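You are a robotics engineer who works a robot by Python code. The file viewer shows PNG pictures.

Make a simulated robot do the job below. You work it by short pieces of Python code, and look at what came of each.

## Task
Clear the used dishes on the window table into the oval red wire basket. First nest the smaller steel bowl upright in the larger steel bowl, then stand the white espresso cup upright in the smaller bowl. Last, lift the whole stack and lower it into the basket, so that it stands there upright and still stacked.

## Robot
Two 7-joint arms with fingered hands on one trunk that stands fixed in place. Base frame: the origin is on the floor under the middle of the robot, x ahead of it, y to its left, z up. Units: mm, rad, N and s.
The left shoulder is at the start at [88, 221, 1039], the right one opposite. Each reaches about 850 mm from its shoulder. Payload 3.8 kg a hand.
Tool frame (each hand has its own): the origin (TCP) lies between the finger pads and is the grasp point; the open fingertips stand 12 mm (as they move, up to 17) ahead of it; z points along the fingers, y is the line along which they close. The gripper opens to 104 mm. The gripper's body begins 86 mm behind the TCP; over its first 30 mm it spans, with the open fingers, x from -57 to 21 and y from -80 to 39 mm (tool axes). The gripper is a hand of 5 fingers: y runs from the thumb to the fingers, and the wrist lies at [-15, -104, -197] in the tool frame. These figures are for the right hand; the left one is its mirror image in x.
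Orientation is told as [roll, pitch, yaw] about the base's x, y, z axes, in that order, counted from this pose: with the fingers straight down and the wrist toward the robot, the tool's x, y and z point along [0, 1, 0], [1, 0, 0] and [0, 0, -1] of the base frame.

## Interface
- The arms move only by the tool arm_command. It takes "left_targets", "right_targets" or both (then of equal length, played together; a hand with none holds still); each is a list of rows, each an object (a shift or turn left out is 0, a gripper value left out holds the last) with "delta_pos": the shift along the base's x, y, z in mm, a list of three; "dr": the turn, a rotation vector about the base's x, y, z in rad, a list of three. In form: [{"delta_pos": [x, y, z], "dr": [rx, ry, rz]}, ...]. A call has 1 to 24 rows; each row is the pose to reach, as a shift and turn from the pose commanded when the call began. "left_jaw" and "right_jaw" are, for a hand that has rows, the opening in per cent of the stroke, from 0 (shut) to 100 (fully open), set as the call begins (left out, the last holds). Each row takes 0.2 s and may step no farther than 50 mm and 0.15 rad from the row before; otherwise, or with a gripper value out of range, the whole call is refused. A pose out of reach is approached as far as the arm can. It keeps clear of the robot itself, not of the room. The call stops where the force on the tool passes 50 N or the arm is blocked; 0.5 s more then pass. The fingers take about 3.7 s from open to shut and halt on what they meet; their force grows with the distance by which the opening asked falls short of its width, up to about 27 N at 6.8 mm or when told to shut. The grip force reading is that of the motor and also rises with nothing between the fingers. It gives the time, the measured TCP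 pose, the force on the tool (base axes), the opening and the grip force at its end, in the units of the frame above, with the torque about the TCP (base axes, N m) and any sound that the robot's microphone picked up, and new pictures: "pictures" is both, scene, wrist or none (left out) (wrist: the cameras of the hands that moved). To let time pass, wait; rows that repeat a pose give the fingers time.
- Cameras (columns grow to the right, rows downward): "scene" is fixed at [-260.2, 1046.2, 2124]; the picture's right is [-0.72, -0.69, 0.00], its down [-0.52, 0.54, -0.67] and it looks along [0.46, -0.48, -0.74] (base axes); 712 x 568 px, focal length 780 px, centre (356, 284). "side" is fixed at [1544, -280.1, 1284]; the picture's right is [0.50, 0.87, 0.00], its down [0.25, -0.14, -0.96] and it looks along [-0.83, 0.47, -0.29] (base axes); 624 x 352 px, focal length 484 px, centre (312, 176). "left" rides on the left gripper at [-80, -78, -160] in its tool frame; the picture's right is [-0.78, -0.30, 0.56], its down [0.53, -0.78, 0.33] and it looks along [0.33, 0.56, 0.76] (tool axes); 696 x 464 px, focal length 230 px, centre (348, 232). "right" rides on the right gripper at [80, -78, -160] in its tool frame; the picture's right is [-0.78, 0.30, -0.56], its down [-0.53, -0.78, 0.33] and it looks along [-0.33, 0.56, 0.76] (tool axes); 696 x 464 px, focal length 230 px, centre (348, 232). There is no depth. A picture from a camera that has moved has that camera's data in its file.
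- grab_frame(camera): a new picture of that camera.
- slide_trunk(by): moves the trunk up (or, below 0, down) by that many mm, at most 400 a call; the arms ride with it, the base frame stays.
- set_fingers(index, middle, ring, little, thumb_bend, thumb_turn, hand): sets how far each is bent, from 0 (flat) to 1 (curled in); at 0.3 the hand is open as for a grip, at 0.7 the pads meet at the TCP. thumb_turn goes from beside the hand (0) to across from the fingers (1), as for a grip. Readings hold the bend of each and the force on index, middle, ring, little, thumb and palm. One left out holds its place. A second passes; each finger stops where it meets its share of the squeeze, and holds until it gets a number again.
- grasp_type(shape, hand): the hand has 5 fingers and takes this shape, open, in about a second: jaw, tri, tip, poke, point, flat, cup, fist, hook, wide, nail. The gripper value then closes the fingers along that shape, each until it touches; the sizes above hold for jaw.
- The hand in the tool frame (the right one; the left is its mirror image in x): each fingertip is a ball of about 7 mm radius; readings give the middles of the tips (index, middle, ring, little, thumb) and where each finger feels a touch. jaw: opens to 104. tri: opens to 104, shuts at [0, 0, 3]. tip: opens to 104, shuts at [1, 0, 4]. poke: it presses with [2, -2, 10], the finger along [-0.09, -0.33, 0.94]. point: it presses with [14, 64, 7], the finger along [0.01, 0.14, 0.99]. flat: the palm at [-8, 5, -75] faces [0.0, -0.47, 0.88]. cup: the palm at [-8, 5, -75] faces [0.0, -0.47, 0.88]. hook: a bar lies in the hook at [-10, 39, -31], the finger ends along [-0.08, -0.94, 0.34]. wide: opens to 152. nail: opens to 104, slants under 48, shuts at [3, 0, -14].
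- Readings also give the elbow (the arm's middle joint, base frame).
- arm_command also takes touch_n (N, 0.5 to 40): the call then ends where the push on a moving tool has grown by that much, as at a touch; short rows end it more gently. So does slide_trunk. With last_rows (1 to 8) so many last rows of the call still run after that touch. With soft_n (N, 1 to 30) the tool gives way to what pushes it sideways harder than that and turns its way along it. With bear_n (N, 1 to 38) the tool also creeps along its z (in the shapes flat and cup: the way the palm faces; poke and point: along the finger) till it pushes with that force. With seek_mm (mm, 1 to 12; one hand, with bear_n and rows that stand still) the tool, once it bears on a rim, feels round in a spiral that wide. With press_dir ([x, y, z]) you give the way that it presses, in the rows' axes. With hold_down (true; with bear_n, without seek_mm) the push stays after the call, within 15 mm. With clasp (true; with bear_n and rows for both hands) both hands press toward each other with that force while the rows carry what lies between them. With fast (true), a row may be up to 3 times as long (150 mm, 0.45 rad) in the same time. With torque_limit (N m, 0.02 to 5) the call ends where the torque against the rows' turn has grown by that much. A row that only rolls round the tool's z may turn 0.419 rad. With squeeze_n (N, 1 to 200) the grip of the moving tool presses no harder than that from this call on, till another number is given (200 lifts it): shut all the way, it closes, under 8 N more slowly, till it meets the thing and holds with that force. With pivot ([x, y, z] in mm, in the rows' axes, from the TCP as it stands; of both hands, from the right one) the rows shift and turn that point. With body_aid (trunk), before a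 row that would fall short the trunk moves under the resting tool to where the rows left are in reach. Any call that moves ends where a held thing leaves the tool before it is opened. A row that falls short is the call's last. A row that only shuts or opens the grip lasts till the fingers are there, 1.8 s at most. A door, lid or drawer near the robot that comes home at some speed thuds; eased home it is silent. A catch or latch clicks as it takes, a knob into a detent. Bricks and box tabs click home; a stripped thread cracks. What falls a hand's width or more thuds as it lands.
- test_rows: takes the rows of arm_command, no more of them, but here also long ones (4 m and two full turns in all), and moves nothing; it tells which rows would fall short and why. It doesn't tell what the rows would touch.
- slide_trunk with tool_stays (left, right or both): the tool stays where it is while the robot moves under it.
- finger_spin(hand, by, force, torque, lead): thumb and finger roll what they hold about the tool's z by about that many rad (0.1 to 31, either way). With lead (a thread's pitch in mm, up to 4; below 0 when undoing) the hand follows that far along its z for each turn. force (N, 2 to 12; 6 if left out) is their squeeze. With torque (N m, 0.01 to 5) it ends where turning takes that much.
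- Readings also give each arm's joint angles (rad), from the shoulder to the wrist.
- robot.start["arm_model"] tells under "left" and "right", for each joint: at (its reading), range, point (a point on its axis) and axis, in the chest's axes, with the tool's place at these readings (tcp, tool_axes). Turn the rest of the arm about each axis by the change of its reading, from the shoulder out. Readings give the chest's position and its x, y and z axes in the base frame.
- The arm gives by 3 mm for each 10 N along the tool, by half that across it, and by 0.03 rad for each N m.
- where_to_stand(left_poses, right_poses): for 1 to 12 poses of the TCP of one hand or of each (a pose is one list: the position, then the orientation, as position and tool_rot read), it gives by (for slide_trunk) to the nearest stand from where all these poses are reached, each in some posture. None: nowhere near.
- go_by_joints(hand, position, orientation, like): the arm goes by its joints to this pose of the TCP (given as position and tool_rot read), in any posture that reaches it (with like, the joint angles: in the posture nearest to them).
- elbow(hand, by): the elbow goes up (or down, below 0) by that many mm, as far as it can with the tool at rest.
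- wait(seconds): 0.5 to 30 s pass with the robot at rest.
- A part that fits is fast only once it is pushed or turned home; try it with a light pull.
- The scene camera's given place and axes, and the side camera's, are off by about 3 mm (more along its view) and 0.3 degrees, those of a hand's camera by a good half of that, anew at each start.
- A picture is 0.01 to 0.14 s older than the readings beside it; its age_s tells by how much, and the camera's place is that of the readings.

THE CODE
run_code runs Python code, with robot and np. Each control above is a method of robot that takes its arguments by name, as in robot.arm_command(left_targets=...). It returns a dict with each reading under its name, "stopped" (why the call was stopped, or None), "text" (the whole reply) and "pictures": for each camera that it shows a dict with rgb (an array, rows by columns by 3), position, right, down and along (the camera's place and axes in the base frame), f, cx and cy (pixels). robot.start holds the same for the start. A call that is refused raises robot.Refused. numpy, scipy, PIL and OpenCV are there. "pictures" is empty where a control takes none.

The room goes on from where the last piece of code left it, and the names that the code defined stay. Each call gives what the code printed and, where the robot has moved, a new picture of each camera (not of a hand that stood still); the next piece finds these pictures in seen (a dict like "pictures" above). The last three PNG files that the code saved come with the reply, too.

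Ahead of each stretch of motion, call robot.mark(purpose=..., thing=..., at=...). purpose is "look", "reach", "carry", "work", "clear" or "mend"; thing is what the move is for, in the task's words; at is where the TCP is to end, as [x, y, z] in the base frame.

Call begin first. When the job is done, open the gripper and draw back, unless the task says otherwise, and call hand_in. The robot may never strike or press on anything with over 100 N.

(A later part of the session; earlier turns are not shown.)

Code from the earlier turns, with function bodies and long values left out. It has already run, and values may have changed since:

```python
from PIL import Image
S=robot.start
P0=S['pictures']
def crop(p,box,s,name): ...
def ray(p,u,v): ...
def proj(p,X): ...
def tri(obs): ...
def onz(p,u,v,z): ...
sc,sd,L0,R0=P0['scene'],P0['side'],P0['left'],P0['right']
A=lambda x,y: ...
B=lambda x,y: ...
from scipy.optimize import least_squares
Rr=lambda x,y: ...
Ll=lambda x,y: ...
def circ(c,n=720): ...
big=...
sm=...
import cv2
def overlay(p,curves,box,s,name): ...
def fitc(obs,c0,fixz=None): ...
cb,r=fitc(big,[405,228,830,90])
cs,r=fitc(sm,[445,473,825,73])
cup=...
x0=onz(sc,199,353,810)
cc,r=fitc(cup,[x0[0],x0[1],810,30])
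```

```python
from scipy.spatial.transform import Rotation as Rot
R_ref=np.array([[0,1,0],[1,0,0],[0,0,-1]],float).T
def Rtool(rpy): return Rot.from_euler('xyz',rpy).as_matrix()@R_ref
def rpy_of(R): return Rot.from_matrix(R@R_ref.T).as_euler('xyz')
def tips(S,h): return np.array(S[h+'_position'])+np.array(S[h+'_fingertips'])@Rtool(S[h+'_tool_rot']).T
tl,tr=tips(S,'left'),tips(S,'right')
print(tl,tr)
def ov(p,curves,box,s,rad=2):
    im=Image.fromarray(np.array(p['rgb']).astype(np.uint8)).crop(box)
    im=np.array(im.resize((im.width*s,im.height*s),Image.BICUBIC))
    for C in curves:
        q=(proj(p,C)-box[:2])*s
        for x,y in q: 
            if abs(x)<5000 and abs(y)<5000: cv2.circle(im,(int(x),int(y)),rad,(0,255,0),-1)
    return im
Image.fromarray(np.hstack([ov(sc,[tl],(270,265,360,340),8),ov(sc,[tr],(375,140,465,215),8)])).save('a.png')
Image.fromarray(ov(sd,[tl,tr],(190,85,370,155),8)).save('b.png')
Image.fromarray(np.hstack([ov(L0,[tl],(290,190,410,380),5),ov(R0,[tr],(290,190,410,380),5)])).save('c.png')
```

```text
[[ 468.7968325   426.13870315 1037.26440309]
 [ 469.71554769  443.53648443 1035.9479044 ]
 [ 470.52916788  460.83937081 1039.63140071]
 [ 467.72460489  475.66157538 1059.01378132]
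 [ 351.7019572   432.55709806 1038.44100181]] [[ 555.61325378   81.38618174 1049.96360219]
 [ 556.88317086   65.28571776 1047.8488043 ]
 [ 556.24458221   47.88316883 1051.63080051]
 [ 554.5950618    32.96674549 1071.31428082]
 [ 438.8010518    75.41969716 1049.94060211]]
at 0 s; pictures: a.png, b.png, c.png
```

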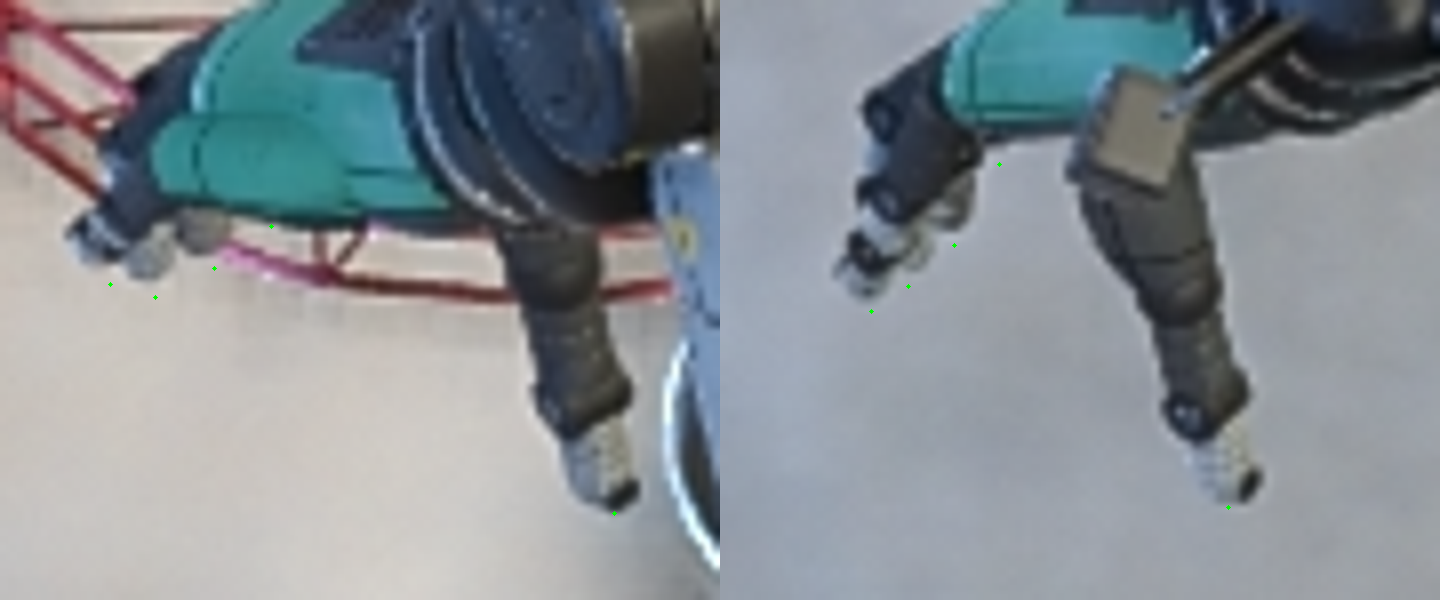

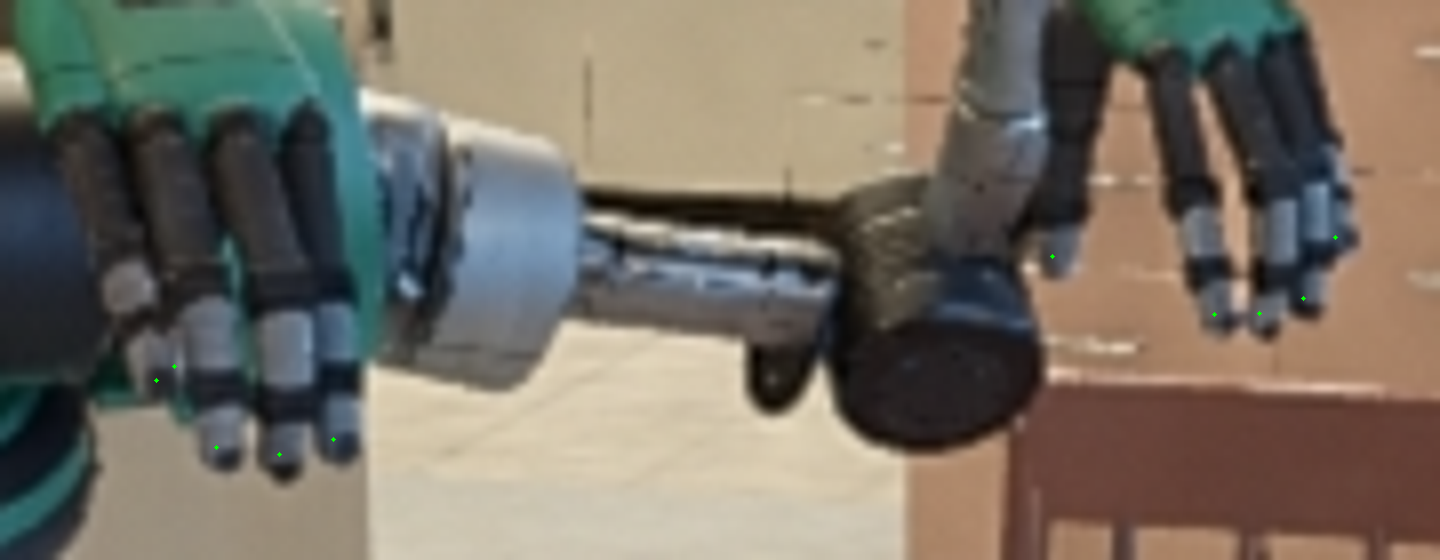

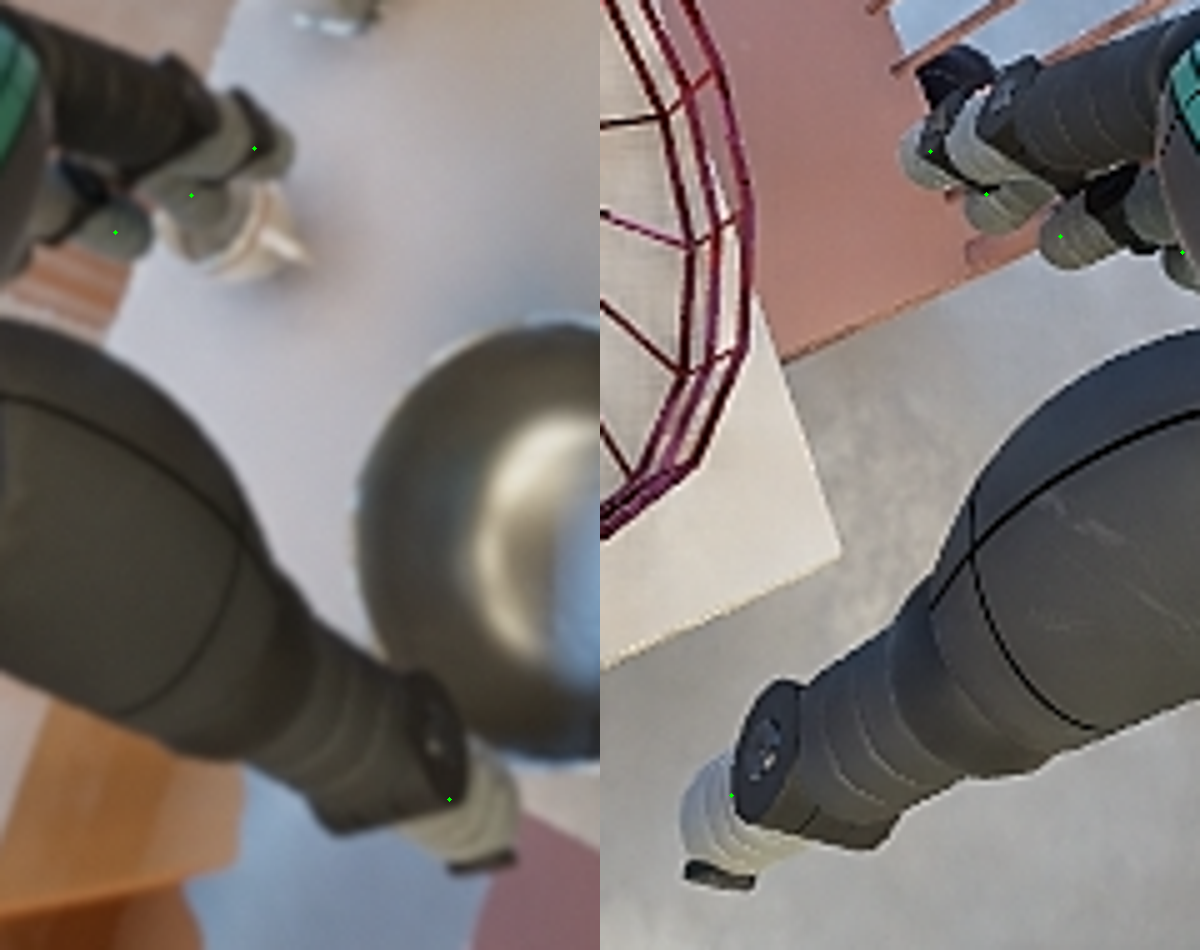

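```python
names=['scene','side','left','right']
def adj(p,d):
    q=dict(p);Rm=np.array([p['right'],p['down'],p['along']]).T
    R2=Rm@Rot.from_rotvec(d[3:]).as_matrix()
    q['position']=np.array(p['position'])+Rm@d[:3];q['right'],q['down'],q['along']=R2.T
    return q
nm_of={id(P0[k]):k for k in names}
top=[Ll(*a) for a in [(1040,97),(932,65),(792,61),(652,85),(530,126),(438,175),(374,227),(339,274),(1077,166),(715,386),(568,402),(877,336)]]+\
 [B(*a) for a in [(451,229),(554,235),(653,254),(735,280),(756,381),(672,401),(555,408),(431,402),(319,378),(243,348),(222,276),(276,252),(354,235)]]+\
 [A(*a) for a in [(794,72),(686,83),(592,116),(527,160),(499,212),(900,80),(994,107),(1084,203)]]+\
 [Rr(*a) for a in [(718,390),(785,413),(850,463),(905,531),(942,613),(961,698),(956,782),(652,402)]]
bot=[Ll(*a) for a in [(778,148),(650,160),(541,191),(455,231),(396,275),(902,157),(990,198),(575,447),(708,440),(855,401),(470,434)]]+\
 [B(*a) for a in [(453,316),(555,322),(653,342),(733,370),(755,477),(671,499),(555,508),(433,500),(322,475),(247,439),(279,340),(357,322)]]+\
 [A(*a) for a in [(794,140),(689,150),(600,180),(897,147)]]+\
 [Rr(*a) for a in [(706,446),(767,463),(826,505),(876,567),(910,641),(924,717),(918,793),(646,458)]]
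pts=[[A(1143,122),B(42,468),(R0,290+(840-600)/5,190+553/5)],[A(187,134),B(1188,642)],[A(37,968),B(1180,184)],
     [A(255,89),B(1076,420),Rr(782,211),Ll(199,203)]]
known=[((sc,270+x/8,265+y/8),tl[i]) for i,(x,y) in {0:(100,243),1:(148,255),2:(205,229),4:(600,478)}.items()]+\
      [((sc,375+(x-720)/8,140+y/8),tr[i]) for i,(x,y) in {0:(866,277),1:(908,247),2:(950,208),4:(1226,477)}.items()]+\
      [((sd,190+x/8,85+y/8),tl[i]) for i,(x,y) in {0:(1219,314),1:(1265,316),2:(1308,300),4:(1058,258)}.items()]+\
      [((sd,190+x/8,85+y/8),tr[i]) for i,(x,y) in {0:(340,441),1:(284,456),2:(222,448)}.items()]
def bverts(b,z,sca=1):
    t=np.arange(16)*np.pi/8;e1=np.array([np.cos(b[2]),np.sin(b[2])]);e2=np.array([-e1[1],e1[0]])
    xy=b[:2]+sca*(np.outer(b[3]*np.cos(t),e1)+np.outer(b[4]*np.sin(t),e2))
    return np.c_[xy,np.full(16,z)]
def unpack(x):
    return {k:x[6*i:6*i+6]*[1,1,1,1e-3,1e-3,1e-3] for i,k in enumerate(names)},x[24:28],x[28:32],x[32:36],x[36:44],x[44:].reshape(-1,3)
def cres(p,u,v,c):
    f=lambda u,v:(lambda X:np.hypot(X[0]-c[0],X[1]-c[1])-c[3])(onz(p,u,v,c[2]))
    f0=f(u,v);return f0/(np.hypot(f(u+.1,v)-f0,f(u,v+.1)-f0)/.1)
def resid(x):
    D,c1,c2,c3,b,X=unpack(x);C={k:adj(P0[k],D[k]) for k in names};cam=lambda p:C[nm_of[id(p)]]
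    r=[]
    for k in names:
        s=1 if k in('scene','side') else .55
        r+=list(D[k]/(s*np.array([2.5,2.5,5,.004,.004,.004])))
    for o,c in((big,c1),(sm,c2),(cup,c3)): r+=[cres(cam(p),u,v,c)/.6 for p,u,v in o]
    for o,V in((top,bverts(b,b[5])),(bot,bverts(b,b[6],b[7]))):
        for p,u,v in o:
            e=proj(cam(p),V)-[u,v];r+=list(e[np.argmin((e**2).sum(1))]/.5)
    for o,Xi in zip(pts,X):
        for p,u,v in o:r+=list((proj(cam(p),Xi)[0]-[u,v])/.7)
    r+=[(X[0,2]-X[1,2])/.5,(X[0,2]-X[2,2])/.5]
    for (p,u,v),Xi in known:r+=list((proj(cam(p),Xi)[0]-[u,v])/1.)
    return np.array(r)
x0=np.r_[np.zeros(24),cb,cs,cc,[647,159,np.pi/4,175,115,805,753,1],np.ravel([tri(o)[0] for o in pts])]
s=least_squares(resid,x0,loss='soft_l1')
D,cb,cs,cc,bk,X=unpack(s.x)
np.set_printoptions(precision=3,suppress=True,linewidth=150)
print(D);print(cb,cs,cc,bk,X,sep='\n');print(np.sqrt(np.mean(s.fun**2)),np.abs(s.fun).max())
C0={k:adj(P0[k],D[k]) for k in names}
cur=[circ(c,60) for c in (cb,cs,cc)]+[bverts(bk,bk[5]),bverts(bk,bk[6],bk[7])]
Image.fromarray(ov(C0['scene'],cur,(170,210,450,430),5,1)).save('a.png')
Image.fromarray(ov(C0['side'],cur,(205,175,445,300),6,1)).save('b.png')
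```

```text
{'scene': array([ 3.504,  0.463,  1.257, -0.005, -0.001, -0.003]), 'side': array([-0.199,  0.049,  0.613,  0.001, -0.002, -0.001]), 'left': array([-0.502, -1.243, -0.646,  0.001, -0.002,  0.003]), 'right': array([-0.212, -1.623,  1.603, -0.001,  0.   , -0.   ])}
[405.487 228.335 830.509  89.266]
[442.908 476.031 820.276  74.215]
[652.65  567.86  804.356  31.117]
[647.06  158.5     0.785 170.105 110.066 810.472 754.092   0.993]
[[ 582.921  -85.427  748.958]
 [1003.846  336.538  748.927]
 [ 586.719  754.657  749.019]
 [ 929.452  328.34   831.168]]
1.6599834799911792 20.025539289405913
at 0 s; pictures: a.png, b.png
```

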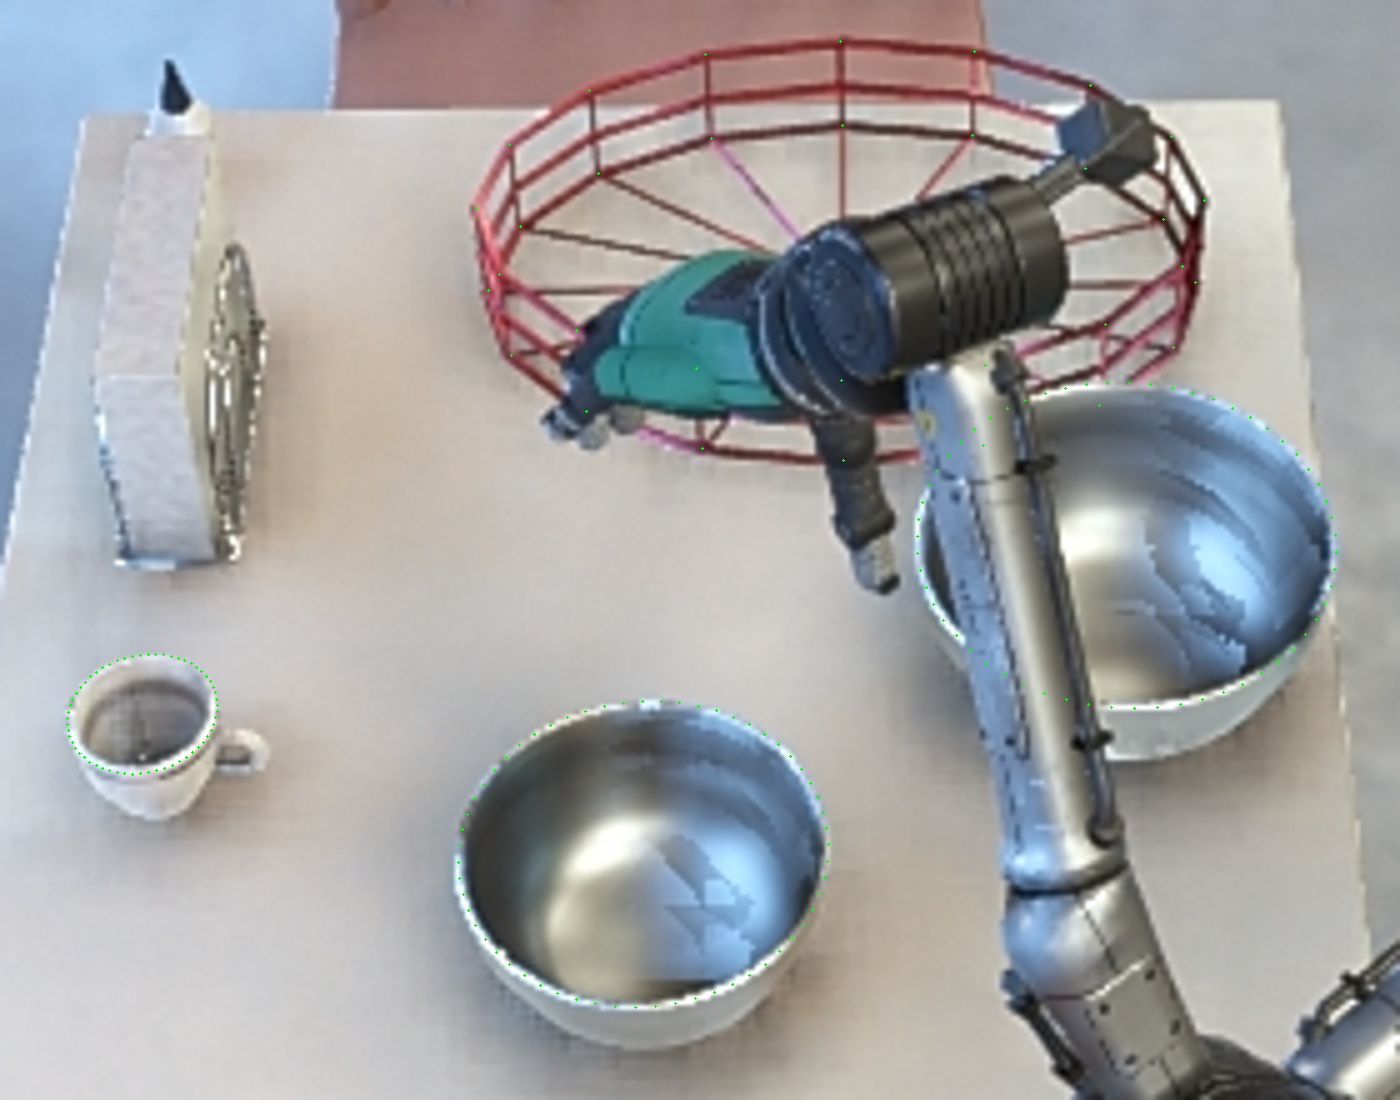

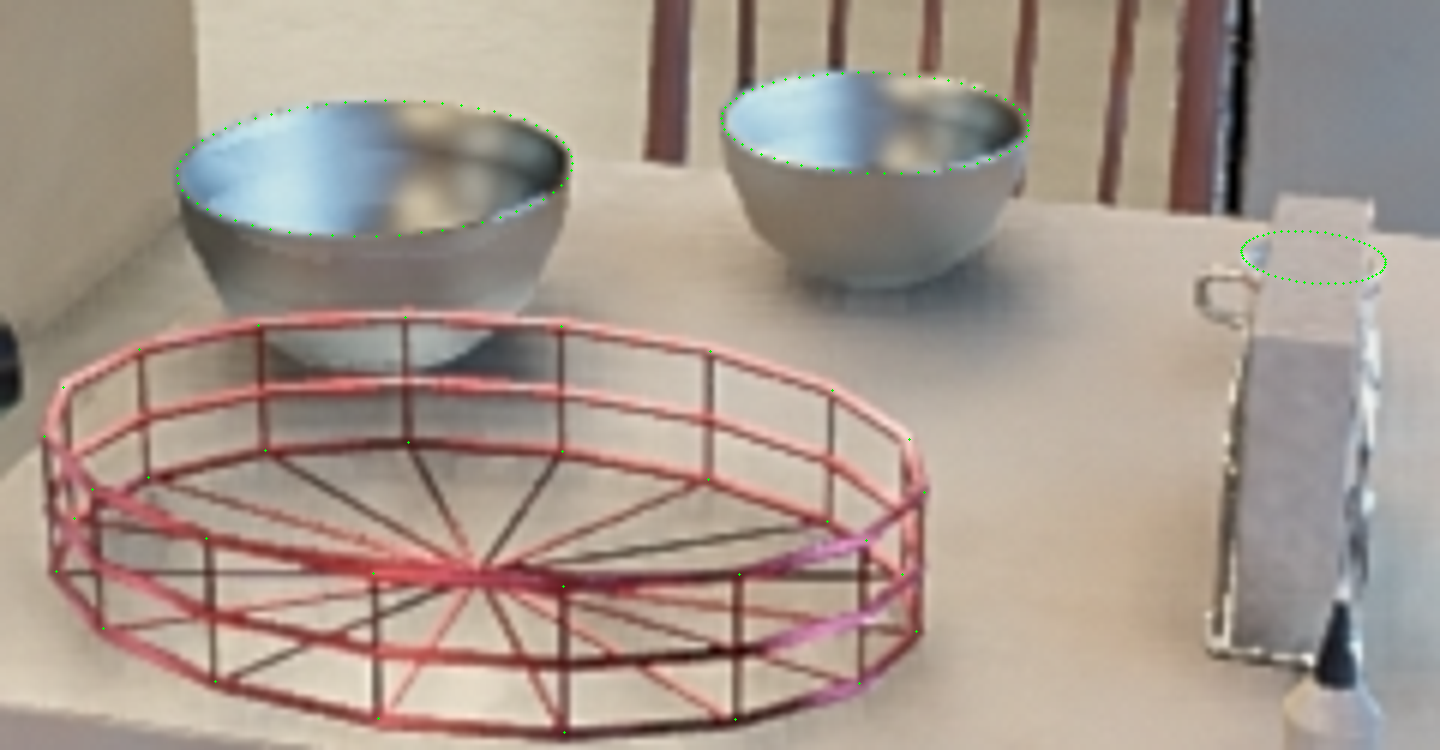

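```python
print(np.argsort(-np.abs(s.fun))[:6],np.sort(-np.abs(s.fun))[:6],len(s.fun))
def avg(cam,n=6):
    fr=[robot.grab_frame(camera=cam) for _ in range(n)]
    g=lambda f:f['pictures'][cam] if 'pictures' in f else f
    p=dict(g(fr[0]));p['rgb']=np.mean([np.array(g(f)['rgb'],float) for f in fr],0)
    return adj(p,D[cam])
sdA=avg('side');scA=avg('scene')
def rect(p,c,W=110,z0=735,z1=860,s=6,prof=None):
    # view resampled on the vertical plane through c facing the camera
    d=np.array(c[:2])-np.array(p['position'])[:2];d/=np.linalg.norm(d);e=np.array([d[1],-d[0]])
    a,z=np.meshgrid(np.arange(-W,W,1/s),np.arange(z1,z0,-1/s))
    Xs=np.stack([c[0]+a*e[0],c[1]+a*e[1],z],-1).reshape(-1,3)
    q=(proj(p,Xs)-.5).reshape(a.shape+(2,)).astype(np.float32)
    im=cv2.remap(np.clip(p['rgb'],0,255).astype(np.uint8),q[...,0],q[...,1],cv2.INTER_CUBIC)
    return im
profS=[(74.5,820),(72.5,808),(69,796),(63.5,783),(54,770),(42,760),(30,754),(29,750)]
profB=[(r*89.5/74.5,750+(z-750)*80.5/70) for r,z in profS]
rings=lambda c,pr,n=90:[circ([c[0],c[1],z,r],n) for r,z in pr]
Image.fromarray(np.vstack([ov(sdA,[],(228,182,385,242),9,1),ov(sdA,rings(cs,profS)+rings(cb,profB),(228,182,385,242),9,1)])).save('a.png')
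Image.fromarray(np.hstack([ov(scA,[],(255,340,345,430),8,1),ov(scA,rings(cs,profS),(255,340,345,430),8,1)])).save('b.png')
print('handle',tri([(scA,170+752/14,325+490/14),(sdA,225+1254/7,175+340/7),(C0['left'],290+372/6,180+372/6)]))
for nm,o in dict(nap_near_top1=[A(199,343),B(1096,153)],nap_near_top2=[A(262,343),B(1031,152)],nap_far1=[A(226,150),B(1085,250)],nap_far2=[A(286,150),B(1015,247)]).items():
    print(nm,tri([(C0[nm_of[id(p)]],u,v) for p,u,v in o]))
```

```text
[263 267 265 264  51 268] [-20.026  -7.622  -6.848  -6.708  -5.331  -3.955] 293
handle (array([613.052, 535.823, 781.066]), [[0.2, 1.0], [0.1, -0.3], [0.1, -0.9]])
nap_near_top1 (array([755.624, 497.714, 878.296]), [[-0.7, -0.1], [-0.6, 0.1]])
nap_near_top2 (array([731.603, 471.95 , 876.078]), [[0.3, -0.0], [0.3, -0.0]])
nap_far1 (array([858.999, 395.607, 877.832]), [[0.2, -0.0], [0.2, -0.0]])
nap_far2 (array([835.439, 370.391, 876.087]), [[0.7, -0.0], [0.8, -0.1]])
at 0 s; pictures: a.png, b.png
```

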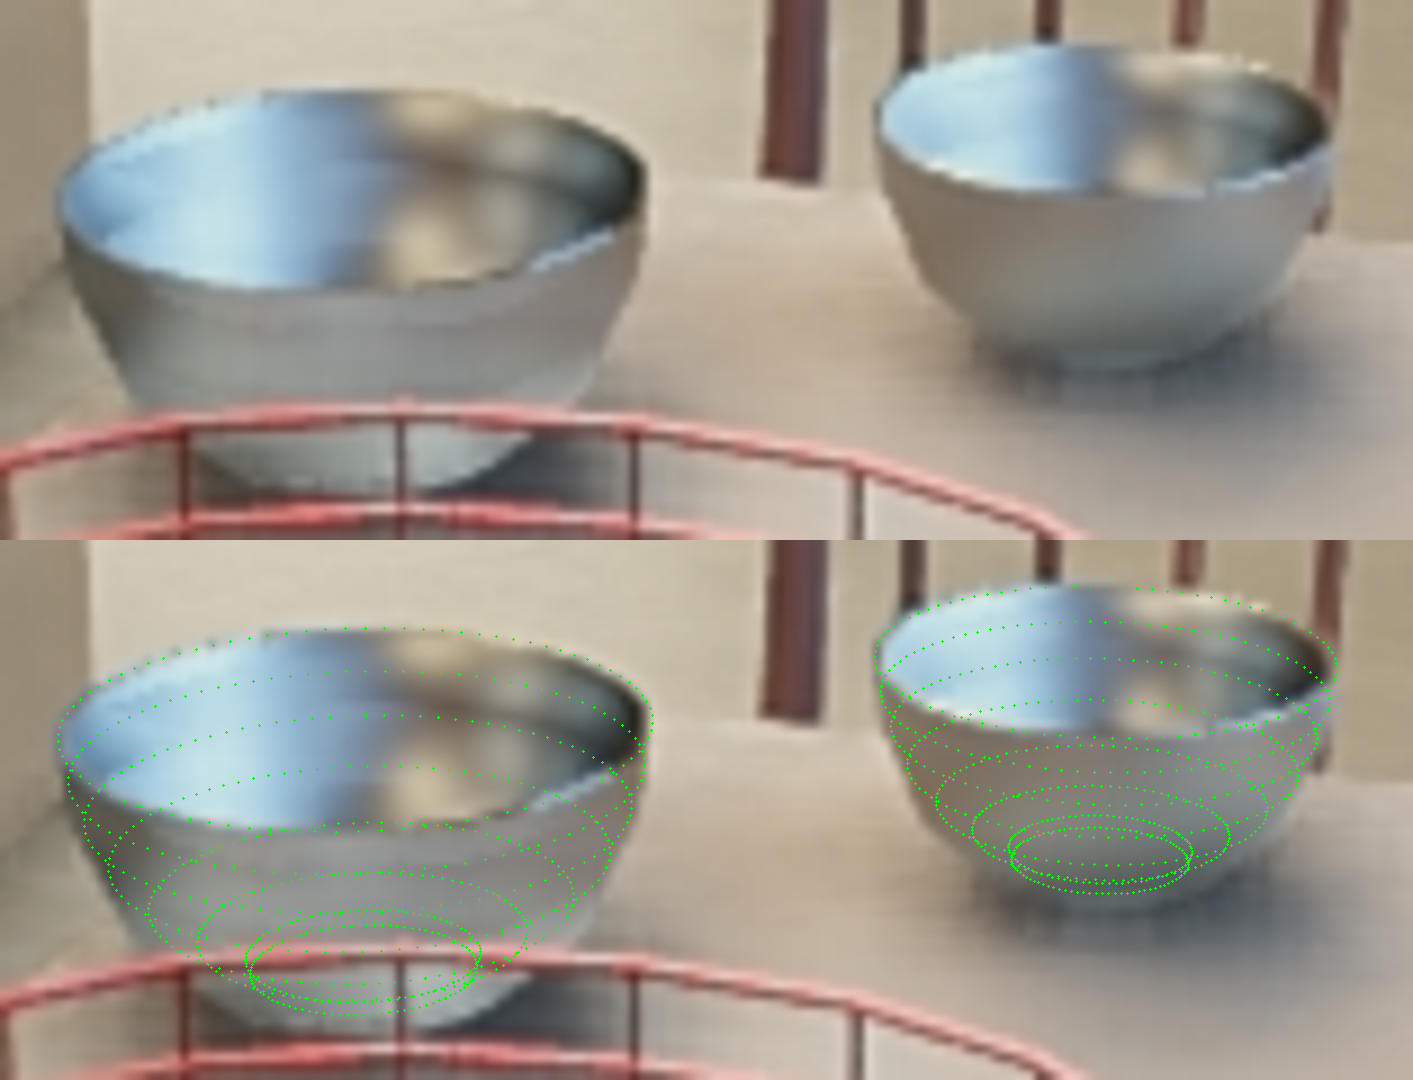

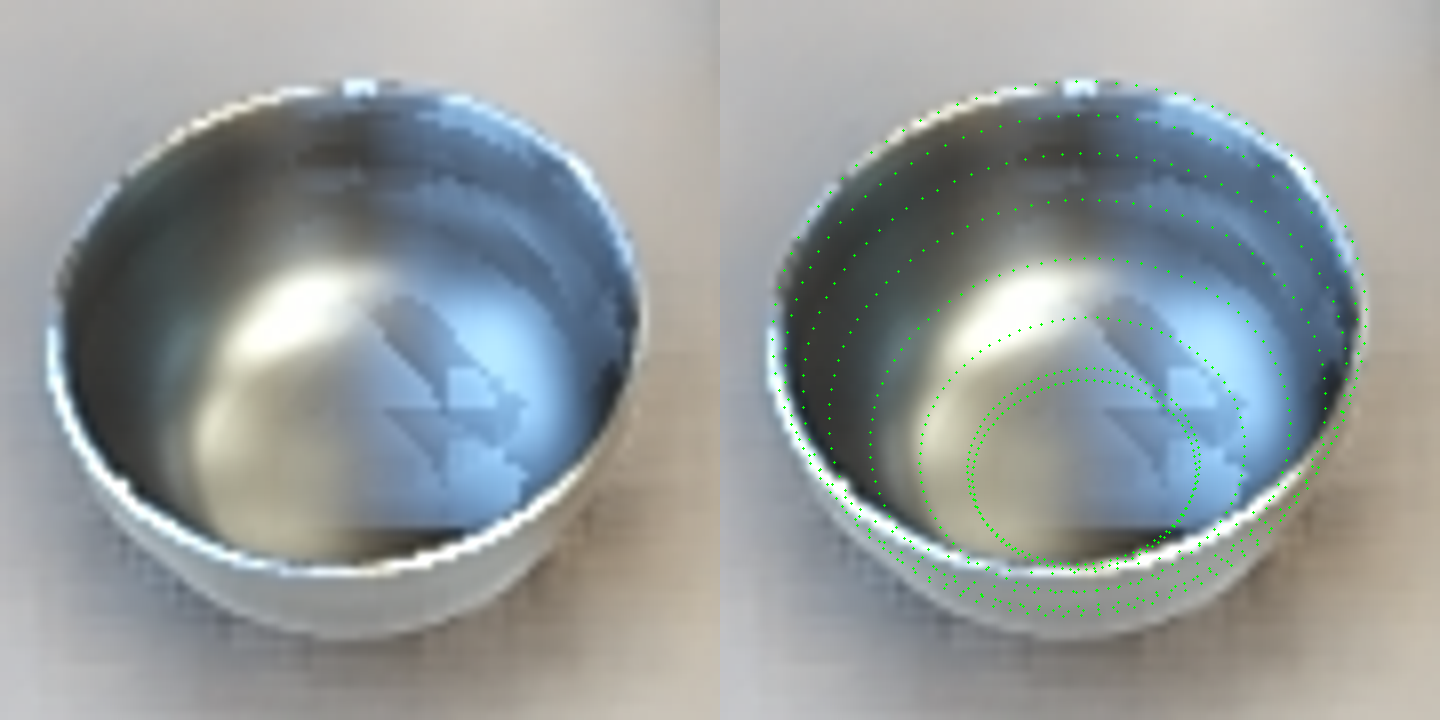

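```python
silS=[(sdA,228+x/9,182+y/9) for x,y in [(880,135),(900,205),(925,272),(965,325),(1010,352),(1100,372),(1220,340),(1275,290),(1310,225)]]+[(scA,255+x/8,340+y/8) for x,y in [(350,640),(250,622),(160,565),(450,622),(540,555)]]
silB=[(sdA,228+x/9,182+y/9) for x,y in [(63,235),(95,320),(135,400),(200,445),(270,478),(350,490),(450,480),(530,440),(595,370),(640,255)]]
silC=[(scA,170+x/14,325+y/14) for x,y in [(235,560),(290,625),(370,678),(440,688),(520,650),(590,530)]]+[(C0['right'],x/10,y/10) for x,y in [(265,440),(300,570),(280,680),(240,728),(150,745)]]
def hull(sil,c,zs):
    return np.array([min(np.hypot(*(onz(p,u,v,z)[:2]-c[:2])) for p,u,v in sil) for z in zs])
zs=np.arange(750,835,5)
print(np.c_[zs,hull(silS,cs,zs),hull(silB,cb,zs),hull(silC,cc,zs)])
# the hands' outline in the scene camera
Image.fromarray(np.hstack([ov(R0,[tr],(290,170,560,400),3),ov(L0,[tl],(136,170,406,400),3)])).save('a.png')
def grip_R(az,out=0,lean=0):
    # az: direction from the bowl's centre to the thumb (deg); out: hand leans outward; lean: turn about the closing line
    a=np.radians(az);u=np.array([np.cos(a),np.sin(a),0]);y=-u;z=np.array([0,0,-1.]);x=np.cross(y,z)
    R=np.stack([x,y,z],1)
    return R@Rot.from_rotvec([-np.radians(out),0,0]).as_matrix()@Rot.from_rotvec([0,np.radians(lean),0]).as_matrix()
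U=lambda az:np.array([np.cos(np.radians(az)),np.sin(np.radians(az)),0])
print(grip_R(90,15,0), grip_R(90,15,15),grip_R(-90,15,-15))
def pose(p,R):return list(map(float,p))+list(map(float,rpy_of(R)))
cB=np.array([cb[0],cb[1],0]);cS=np.array([cs[0],cs[1],0]);cC=np.array([cc[0],cc[1],0]);cK=np.array([bk[0],bk[1],0]);Z=np.array([0,0,1.])
for az in (100,120,135,150):
    R=grip_R(az,15);print(az,robot.where_to_stand(left_poses=[pose(c+70*U(az)+z*Z,R) for c in(cS,cB) for z in(805,910)])['text'])
for az in (110,130,150):
    R=grip_R(az,0);print('cup',az,robot.where_to_stand(left_poses=[pose(c+z*Z,R) for c in(cC,cB) for z in(785,900)])['text'])
for az in (80,90,100):
  for lean in (0,-15,15):
    RL=grip_R(az,15,lean);RR=grip_R(az+180,15,-lean)
    print('stack',az,lean,RL[:,2],robot.where_to_stand(left_poses=[pose(c+77*U(az)+z*Z,RL) for c in(cK,cB) for z in(808,895)],right_poses=[pose(c-77*U(az)+z*Z,RR) for c in(cK,cB) for z in(808,895)])['text'])
```

```text
[[750.     41.31   44.545  14.78 ]
 [755.     46.664  53.003  18.107]
 [760.     54.113  57.786  21.485]
 [765.     56.781  64.334  23.054]
 [770.     58.419  70.717  24.088]
 [775.     61.989  73.181  25.642]
 [780.     64.765  76.684  27.63 ]
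 [785.     66.997  81.772  29.965]
 [790.     65.949  80.283  30.814]
 [795.     67.629  80.764  31.338]
 [800.     71.847  83.181  32.812]
 [805.     76.671  85.685  35.117]
 [810.     73.383  86.089  38.102]
 [815.     72.758  88.431  41.621]
 [820.     74.863  88.531  45.55 ]
 [825.     79.481  89.75   48.552]
 [830.     86.21   92.902  51.634]]
[[ 1.    -0.    -0.   ]
 [-0.    -0.966 -0.259]
 [ 0.     0.259 -0.966]] [[ 0.966 -0.     0.259]
 [ 0.067 -0.966 -0.25 ]
 [ 0.25   0.259 -0.933]] [[-0.966 -0.     0.259]
 [ 0.067  0.966  0.25 ]
 [-0.25   0.259 -0.933]]
100 by: -100.0
120 by: -100.0
135 by: 100.0
150 by: 200.0
cup 110 by: None
cup 130 by: None
cup 150 by: None
stack 80 0 [-0.045 -0.255 -0.966] by: None
stack 80 -15 [-0.298 -0.201 -0.933] by: None
stack 80 15 [ 0.211 -0.291 -0.933] by: None
stack 90 0 [-0.    -0.259 -0.966] by: -100.0
stack 90 -15 [-0.259 -0.25  -0.933] by: None
stack 90 15 [ 0.259 -0.25  -0.933] by: -100.0
stack 100 0 [ 0.045 -0.255 -0.966] by: None
stack 100 -15 [-0.211 -0.291 -0.933] by: None
stack 100 15 [ 0.298 -0.201 -0.933] by: -100.0
at 0 s; pictures: scene, side, a.png
```

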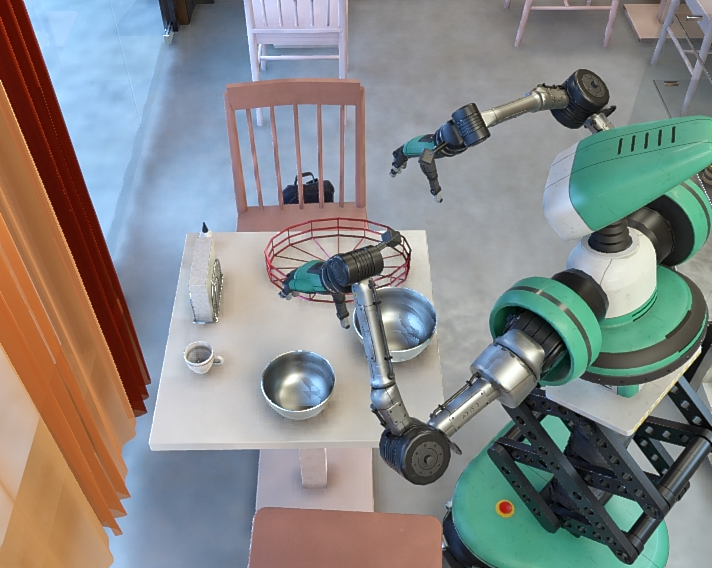

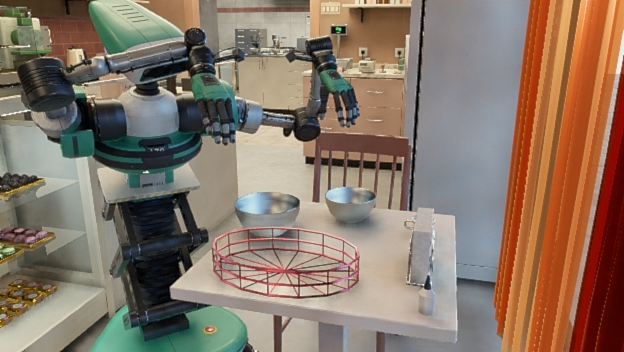

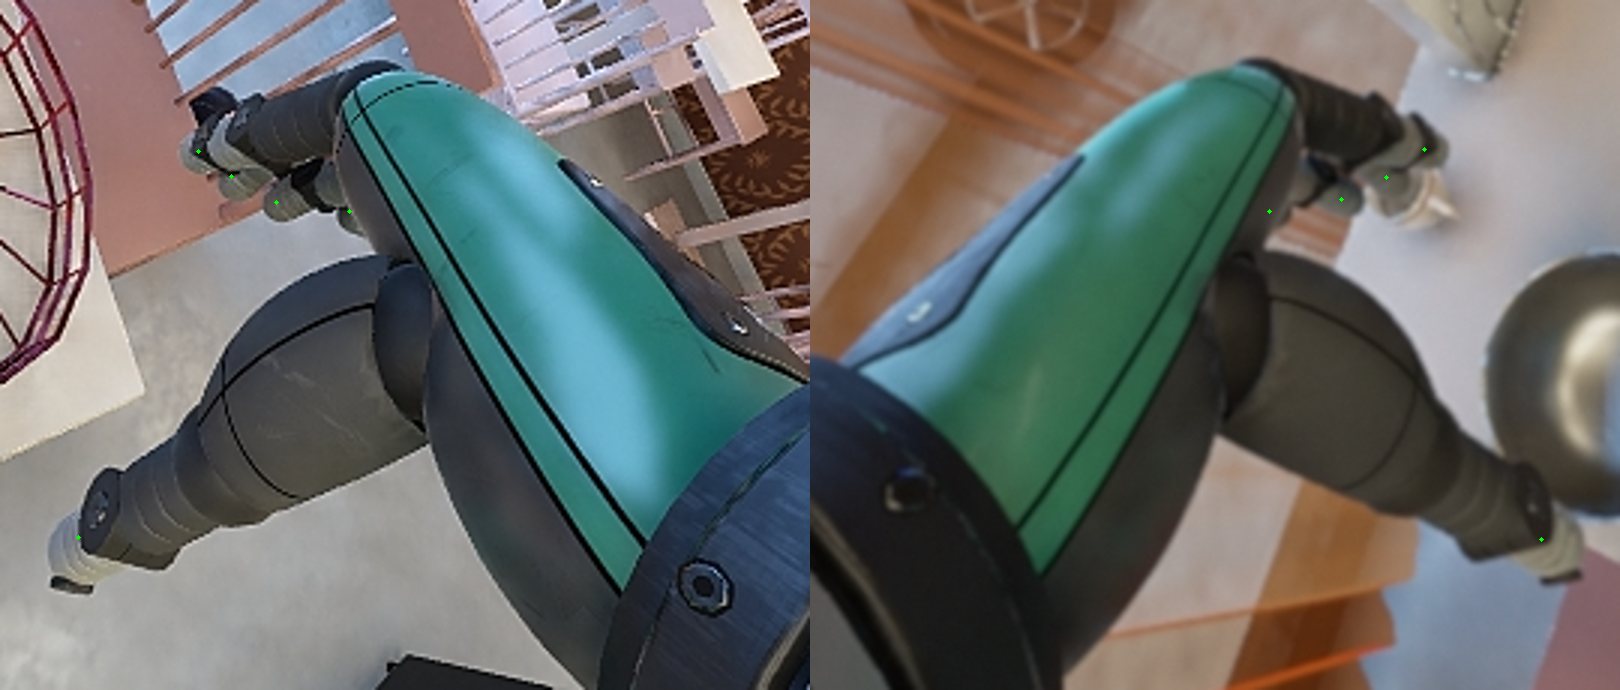

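```python
cmd={h:(np.array(S[h+'_position'],float),Rtool(S[h+'_tool_rot'])) for h in('left','right')}
def rows_of(h,poses):
    p0,Rr0=cmd[h]
    return [{'delta_pos':[float(a) for a in np.array(p)-p0],'dr':[float(a) for a in Rot.from_matrix(R@Rr0.T).as_rotvec()]} for p,R in poses]
def test(**k):
    return robot.test_rows(**{h+'_targets':rows_of(h,v) for h,v in k.items()})['text']
for az,az2 in ((110,90),(120,100),(130,110),(120,120),(150,110),(180,110)):
    R=grip_R(az,15);R2=grip_R(az2,15)
    print(az,az2,test(left=[(cS+70*U(az)+850*Z,R),(cS+70*U(az)+805*Z,R),(cS+70*U(az)+910*Z,R),(cB+70*U(az2)+910*Z,R2),(cB+70*U(az2)+808*Z,R2)]))
for az in (150,160,170,180):
  for out in(0,10):
    R=grip_R(az,out);R2=grip_R(115,out)
    print('cup',az,out,test(left=[(cC+850*Z,R),(cC+785*Z,R),(cC+890*Z,R),(cB+890*Z,R2),(cB+790*Z,R2)]))
for az in (80,90,100):
  for out,lean in ((0,15),(0,25),(10,25),(0,35)):
    RL=grip_R(az,out,lean);RR=grip_R(az+180,out,-lean)
    seq=[(cB,900),(cB,808),(cB,890),(cK,890),(cK,812)]
    print('stack',az,out,lean,test(left=[(c+77*U(az)+z*Z,RL) for c,z in seq],right=[(c-77*U(az)+z*Z,RR) for c,z in seq]))
```

```text
87.0], [440.0, 179.0, 786.0], [456.0, 186.0, 790.0], [469.0, 195.0, 809.0], [381.0, 281.0, 788.0]]
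cup 150 10 left hand would fall short: row 1, 2 (row 1: the arm is stretched; short by 3.0 mm and 0.0 rad; another posture of the arm reaches the last pose; with body_aid the robot looks for a place from which the rows are in reach)
left fingertips at the last pose, as now bent (base frame): [[425.0, 173.0, 797.0], [440.0, 179.0, 796.0], [456.0, 186.0, 800.0], [467.0, 198.0, 819.0], [381.0, 280.0, 778.0]]
cup 160 0 every row is in reach
left fingertips at the last pose, as now bent (base frame): [[425.0, 173.0, 787.0], [440.0, 179.0, 786.0], [456.0, 186.0, 790.0], [469.0, 195.0, 809.0], [381.0, 281.0, 788.0]]
cup 160 10 every row is in reach
left fingertips at the last pose, as now bent (base frame): [[425.0, 173.0, 797.0], [440.0, 179.0, 796.0], [456.0, 186.0, 800.0], [467.0, 198.0, 819.0], [381.0, 280.0, 778.0]]
cup 170 0 every row is in reach
left fingertips at the last pose, as now bent (base frame): [[425.0, 173.0, 787.0], [440.0, 179.0, 786.0], [456.0, 186.0, 790.0], [469.0, 195.0, 809.0], [381.0, 281.0, 788.0]]
cup 170 10 every row is in reach
left fingertips at the last pose, as now bent (base frame): [[425.0, 173.0, 797.0], [440.0, 179.0, 796.0], [456.0, 186.0, 800.0], [467.0, 198.0, 819.0], [381.0, 280.0, 778.0]]
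cup 180 0 every row is in reach
left fingertips at the last pose, as now bent (base frame): [[425.0, 173.0, 787.0], [440.0, 179.0, 786.0], [456.0, 186.0, 790.0], [469.0, 195.0, 809.0], [381.0, 281.0, 788.0]]
cup 180 10 every row is in reach
left fingertips at the last pose, as now bent (base frame): [[425.0, 173.0, 797.0], [440.0, 179.0, 796.0], [456.0, 186.0, 800.0], [467.0, 198.0, 819.0], [381.0, 280.0, 778.0]]
stack 80 0 15 right hand would fall short: row 4, 5 (row 4: joint 7 at its end (1 is at the shoulder); short by 160.0 mm and 0.0 rad; another posture of the arm reaches the last pose; with body_aid the robot looks for a place from which the rows are in reach)
left fingertips at the last pose, as now bent (base frame): [[645.0, 178.0, 808.0], [662.0, 174.0, 811.0], [677.0, 170.0, 819.0], [687.0, 172.0, 842.0], [671.0, 292.0, 810.0]]
right fingertips at the last pose, as now bent (base frame): [[638.0, 140.0, 808.0], [654.0, 138.0, 812.0], [669.0, 135.0, 820.0], [679.0, 132.0, 842.0], [623.0, 24.0, 811.0]]
stack 80 0 25 right hand would fall short: row 4, 5 (row 4: joint 7 at its end (1 is at the shoulder); short by 101.0 mm and 0.0 rad; another posture of the arm reaches the last pose; with body_aid the robot looks for a place from which the rows are in reach)
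left fingertips at the last pose, as now bent (base frame): [[646.0, 178.0, 807.0], [662.0, 174.0, 813.0], [675.0, 171.0, 824.0], [681.0, 173.0, 847.0], [671.0, 292.0, 810.0]]
right fingertips at the last pose, as now bent (base frame): [[639.0, 140.0, 808.0], [654.0, 138.0, 814.0], [668.0, 136.0, 825.0], [673.0, 133.0, 848.0], [623.0, 24.0, 811.0]]
stack 80 10 25 every row is in reach
left fingertips at the last pose, as now bent (base frame): [[646.0, 178.0, 817.0], [662.0, 175.0, 823.0], [676.0, 173.0, 834.0], [682.0, 179.0, 857.0], [671.0, 291.0, 800.0]]
right fingertips at the last pose, as now bent (base frame): [[639.0, 140.0, 818.0], [654.0, 137.0, 824.0], [667.0, 133.0, 835.0], [672.0, 126.0, 858.0], [624.0, 25.0, 801.0]]
stack 80 0 35 right hand would fall short: row 4 (row 4: joint 7 at its end (1 is at the shoulder); short by 20.0 mm and 0.0 rad; another posture of the arm reaches the last pose; with body_aid the robot looks for a place from which the rows are in reach)
left fingertips at the last pose, as now bent (base frame): [[647.0, 177.0, 806.0], [661.0, 174.0, 815.0], [673.0, 171.0, 828.0], [675.0, 174.0, 852.0], [672.0, 292.0, 810.0]]
right fingertips at the last pose, as now bent (base frame): [[640.0, 140.0, 807.0], [654.0, 138.0, 816.0], [665.0, 136.0, 829.0], [666.0, 134.0, 853.0], [624.0, 24.0, 811.0]]
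stack 90 0 15 right hand would fall short: row 4, 5 (row 4: joint 7 at its end (1 is at the shoulder); short by 248.0 mm and 0.0 rad; another posture of the arm reaches the last pose; with body_aid the robot looks for a place from which the rows are in reach)
left fingertips at the last pose, as now bent (base frame): [[642.0, 177.0, 808.0], [659.0, 176.0, 811.0], [674.0, 175.0, 819.0], [684.0, 178.0, 842.0], [648.0, 294.0, 810.0]]
right fingertips at the last pose, as now bent (base frame): [[641.0, 139.0, 808.0], [658.0, 140.0, 812.0], [673.0, 140.0, 820.0], [683.0, 138.0, 842.0], [647.0, 22.0, 811.0]]
stack 90 0 25 right hand would fall short: row 4, 5 (row 4: joint 7 at its end (1 is at the shoulder); short by 187.0 mm and 0.0 rad; another posture of the arm reaches the last pose; with body_aid the robot looks for a place from which the rows are in reach)
left fingertips at the last pose, as now bent (base frame): [[643.0, 177.0, 807.0], [659.0, 176.0, 813.0], [673.0, 175.0, 824.0], [678.0, 178.0, 847.0], [648.0, 294.0, 810.0]]
right fingertips at the last pose, as now bent (base frame): [[642.0, 139.0, 808.0], [658.0, 140.0, 814.0], [671.0, 140.0, 825.0], [677.0, 138.0, 848.0], [647.0, 22.0, 811.0]]
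stack 90 10 25 every row is in reach
left fingertips at the last pose, as now bent (base frame): [[643.0, 177.0, 817.0], [659.0, 177.0, 823.0], [673.0, 178.0, 834.0], [678.0, 185.0, 857.0], [648.0, 293.0, 800.0]]
right fingertips at the last pose, as now bent (base frame): [[642.0, 139.0, 818.0], [658.0, 139.0, 824.0], [671.0, 137.0, 835.0], [677.0, 131.0, 858.0], [647.0, 23.0, 801.0]]
stack 90 0 35 every row is in reach
left fingertips at the last pose, as now bent (base frame): [[644.0, 177.0, 806.0], [659.0, 176.0, 815.0], [670.0, 175.0, 828.0], [672.0, 178.0, 852.0], [648.0, 294.0, 810.0]]
right fingertips at the last pose, as now bent (base frame): [[643.0, 139.0, 807.0], [657.0, 140.0, 816.0], [669.0, 140.0, 829.0], [670.0, 138.0, 853.0], [647.0, 22.0, 811.0]]
stack 100 0 15 right hand would fall short: row 1, 2, 3, 4, 5 (row 1: joint 7 at its end (1 is at the shoulder); short by 29.0 mm and 0.262 rad; another posture of the arm reaches the last pose; with body_aid the robot looks for a place from which the rows are in reach)
left fingertips at the last pose, as now bent (base frame): [[639.0, 176.0, 808.0], [656.0, 178.0, 811.0], [671.0, 180.0, 819.0], [680.0, 184.0, 842.0], [624.0, 292.0, 810.0]]
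right fingertips at the last pose, as now bent (base frame): [[644.0, 138.0, 808.0], [661.0, 142.0, 812.0], [676.0, 145.0, 820.0], [685.0, 144.0, 842.0], [670.0, 24.0, 811.0]]
stack 100 0 25 right hand would fall short: row 1, 3, 4 (row 1: joint 7 at its end (1 is at the shoulder); short by 12.0 mm and 0.105 rad; another posture of the arm reaches the last pose; with body_aid the robot looks for a place from which the rows are in reach)
left fingertips at the last pose, as now bent (base frame): [[640.0, 176.0, 807.0], [656.0, 178.0, 813.0], [669.0, 179.0, 824.0], [674.0, 183.0, 847.0], [624.0, 292.0, 810.0]]
right fingertips at the last pose, as now bent (base frame): [[645.0, 138.0, 808.0], [661.0, 142.0, 814.0], [674.0, 144.0, 825.0], [680.0, 144.0, 848.0], [671.0, 24.0, 811.0]]
stack 100 10 25 every row is in reach
left fingertips at the last pose, as now bent (base frame): [[640.0, 176.0, 817.0], [655.0, 179.0, 823.0], [669.0, 182.0, 834.0], [673.0, 190.0, 857.0], [624.0, 291.0, 800.0]]
right fingertips at the last pose, as now bent (base frame): [[645.0, 138.0, 818.0], [661.0, 141.0, 824.0], [675.0, 142.0, 835.0], [681.0, 137.0, 858.0], [670.0, 25.0, 801.0]]
stack 100 0 35 every row is in reach
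left fingertips at the last pose, as now bent (base frame): [[641.0, 176.0, 806.0], [655.0, 178.0, 815.0], [667.0, 179.0, 828.0], [668.0, 182.0, 852.0], [625.0, 292.0, 810.0]]
right fingertips at the last pose, as now bent (base frame): [[646.0, 138.0, 807.0], [660.0, 142.0, 816.0], [672.0, 144.0, 829.0], [673.0, 142.0, 853.0], [671.0, 24.0, 811.0]]
at 0 s; pictures: scene, side
```

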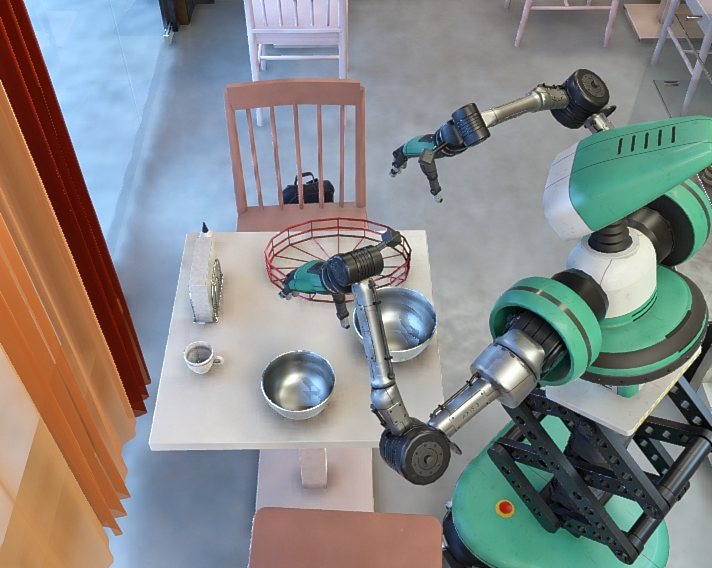

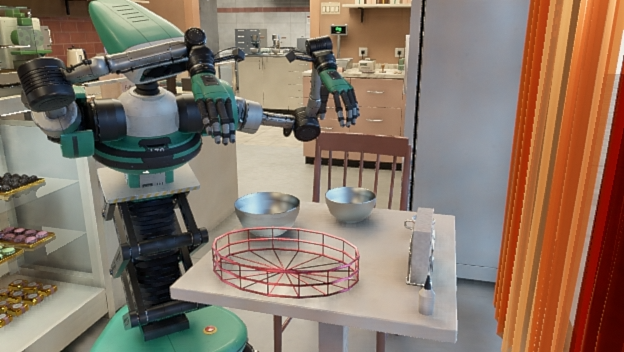

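```python
def test(**k):
    t=robot.test_rows(**{h+'_targets':rows_of(h,v) for h,v in k.items()})['text']
    return ' | '.join(l[:190] for l in t.split('\n') if 'fingertips at' not in l)
for az,az2 in ((110,90),(120,100),(130,110),(120,120),(150,110),(180,110),(150,130)):
  for out,lean in((15,0),(15,8)):
    R=grip_R(az,out,lean);R2=grip_R(az2,out,lean)
    print(az,az2,lean,test(left=[(cS+70*U(az)+850*Z,R),(cS+70*U(az)+805*Z,R),(cS+70*U(az)+910*Z,R),(cB+70*U(az2)+910*Z,R2),(cB+70*U(az2)+808*Z,R2)]))
for az in (75,85,):
  for out,lean in ((15,10),(15,15),(20,10),(15,20)):
    RL=grip_R(az,out,lean);RR=grip_R(az+180,out,-lean)
    seq=[(cB,900),(cB,808),(cB,890),(cK,890),(cK,812)]
    print('stack',az,out,lean,test(left=[(c+77*U(az)+z*Z,RL) for c,z in seq],right=[(c-77*U(az)+z*Z,RR) for c,z in seq]))
```

```text
110 90 0 every row is in reach
110 90 8 every row is in reach
120 100 0 every row is in reach
120 100 8 every row is in reach
130 110 0 every row is in reach
130 110 8 every row is in reach
120 120 0 every row is in reach
120 120 8 every row is in reach
150 110 0 every row is in reach
150 110 8 every row is in reach
180 110 0 every row is in reach
180 110 8 every row is in reach
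150 130 0 every row is in reach
150 130 8 left hand would fall short: row 4, 5 (row 4: joint 4 at its end (1 is at the shoulder); short by 20.0 mm and 0.035 rad; the last pose is in reach with the trunk moved by 50.0 mm; with body_a
stack 75 15 10 every row is in reach
stack 75 15 15 every row is in reach
stack 75 20 10 left hand would fall short: row 4, 5 (row 4: the arm is stretched; short by 6.0 mm and 0.0 rad; the last pose is in reach with the trunk moved by -50.0 mm; with body_aid the robot looks for 
stack 75 15 20 every row is in reach
stack 85 15 10 right hand would fall short: row 4, 5 (row 4: joint 7 at its end (1 is at the shoulder); short by 202.0 mm and 0.0 rad; another posture of the arm reaches the last pose; with body_aid the ro
stack 85 15 15 every row is in reach
stack 85 20 10 every row is in reach
stack 85 15 20 every row is in reach
at 0 s; pictures: scene, side
```

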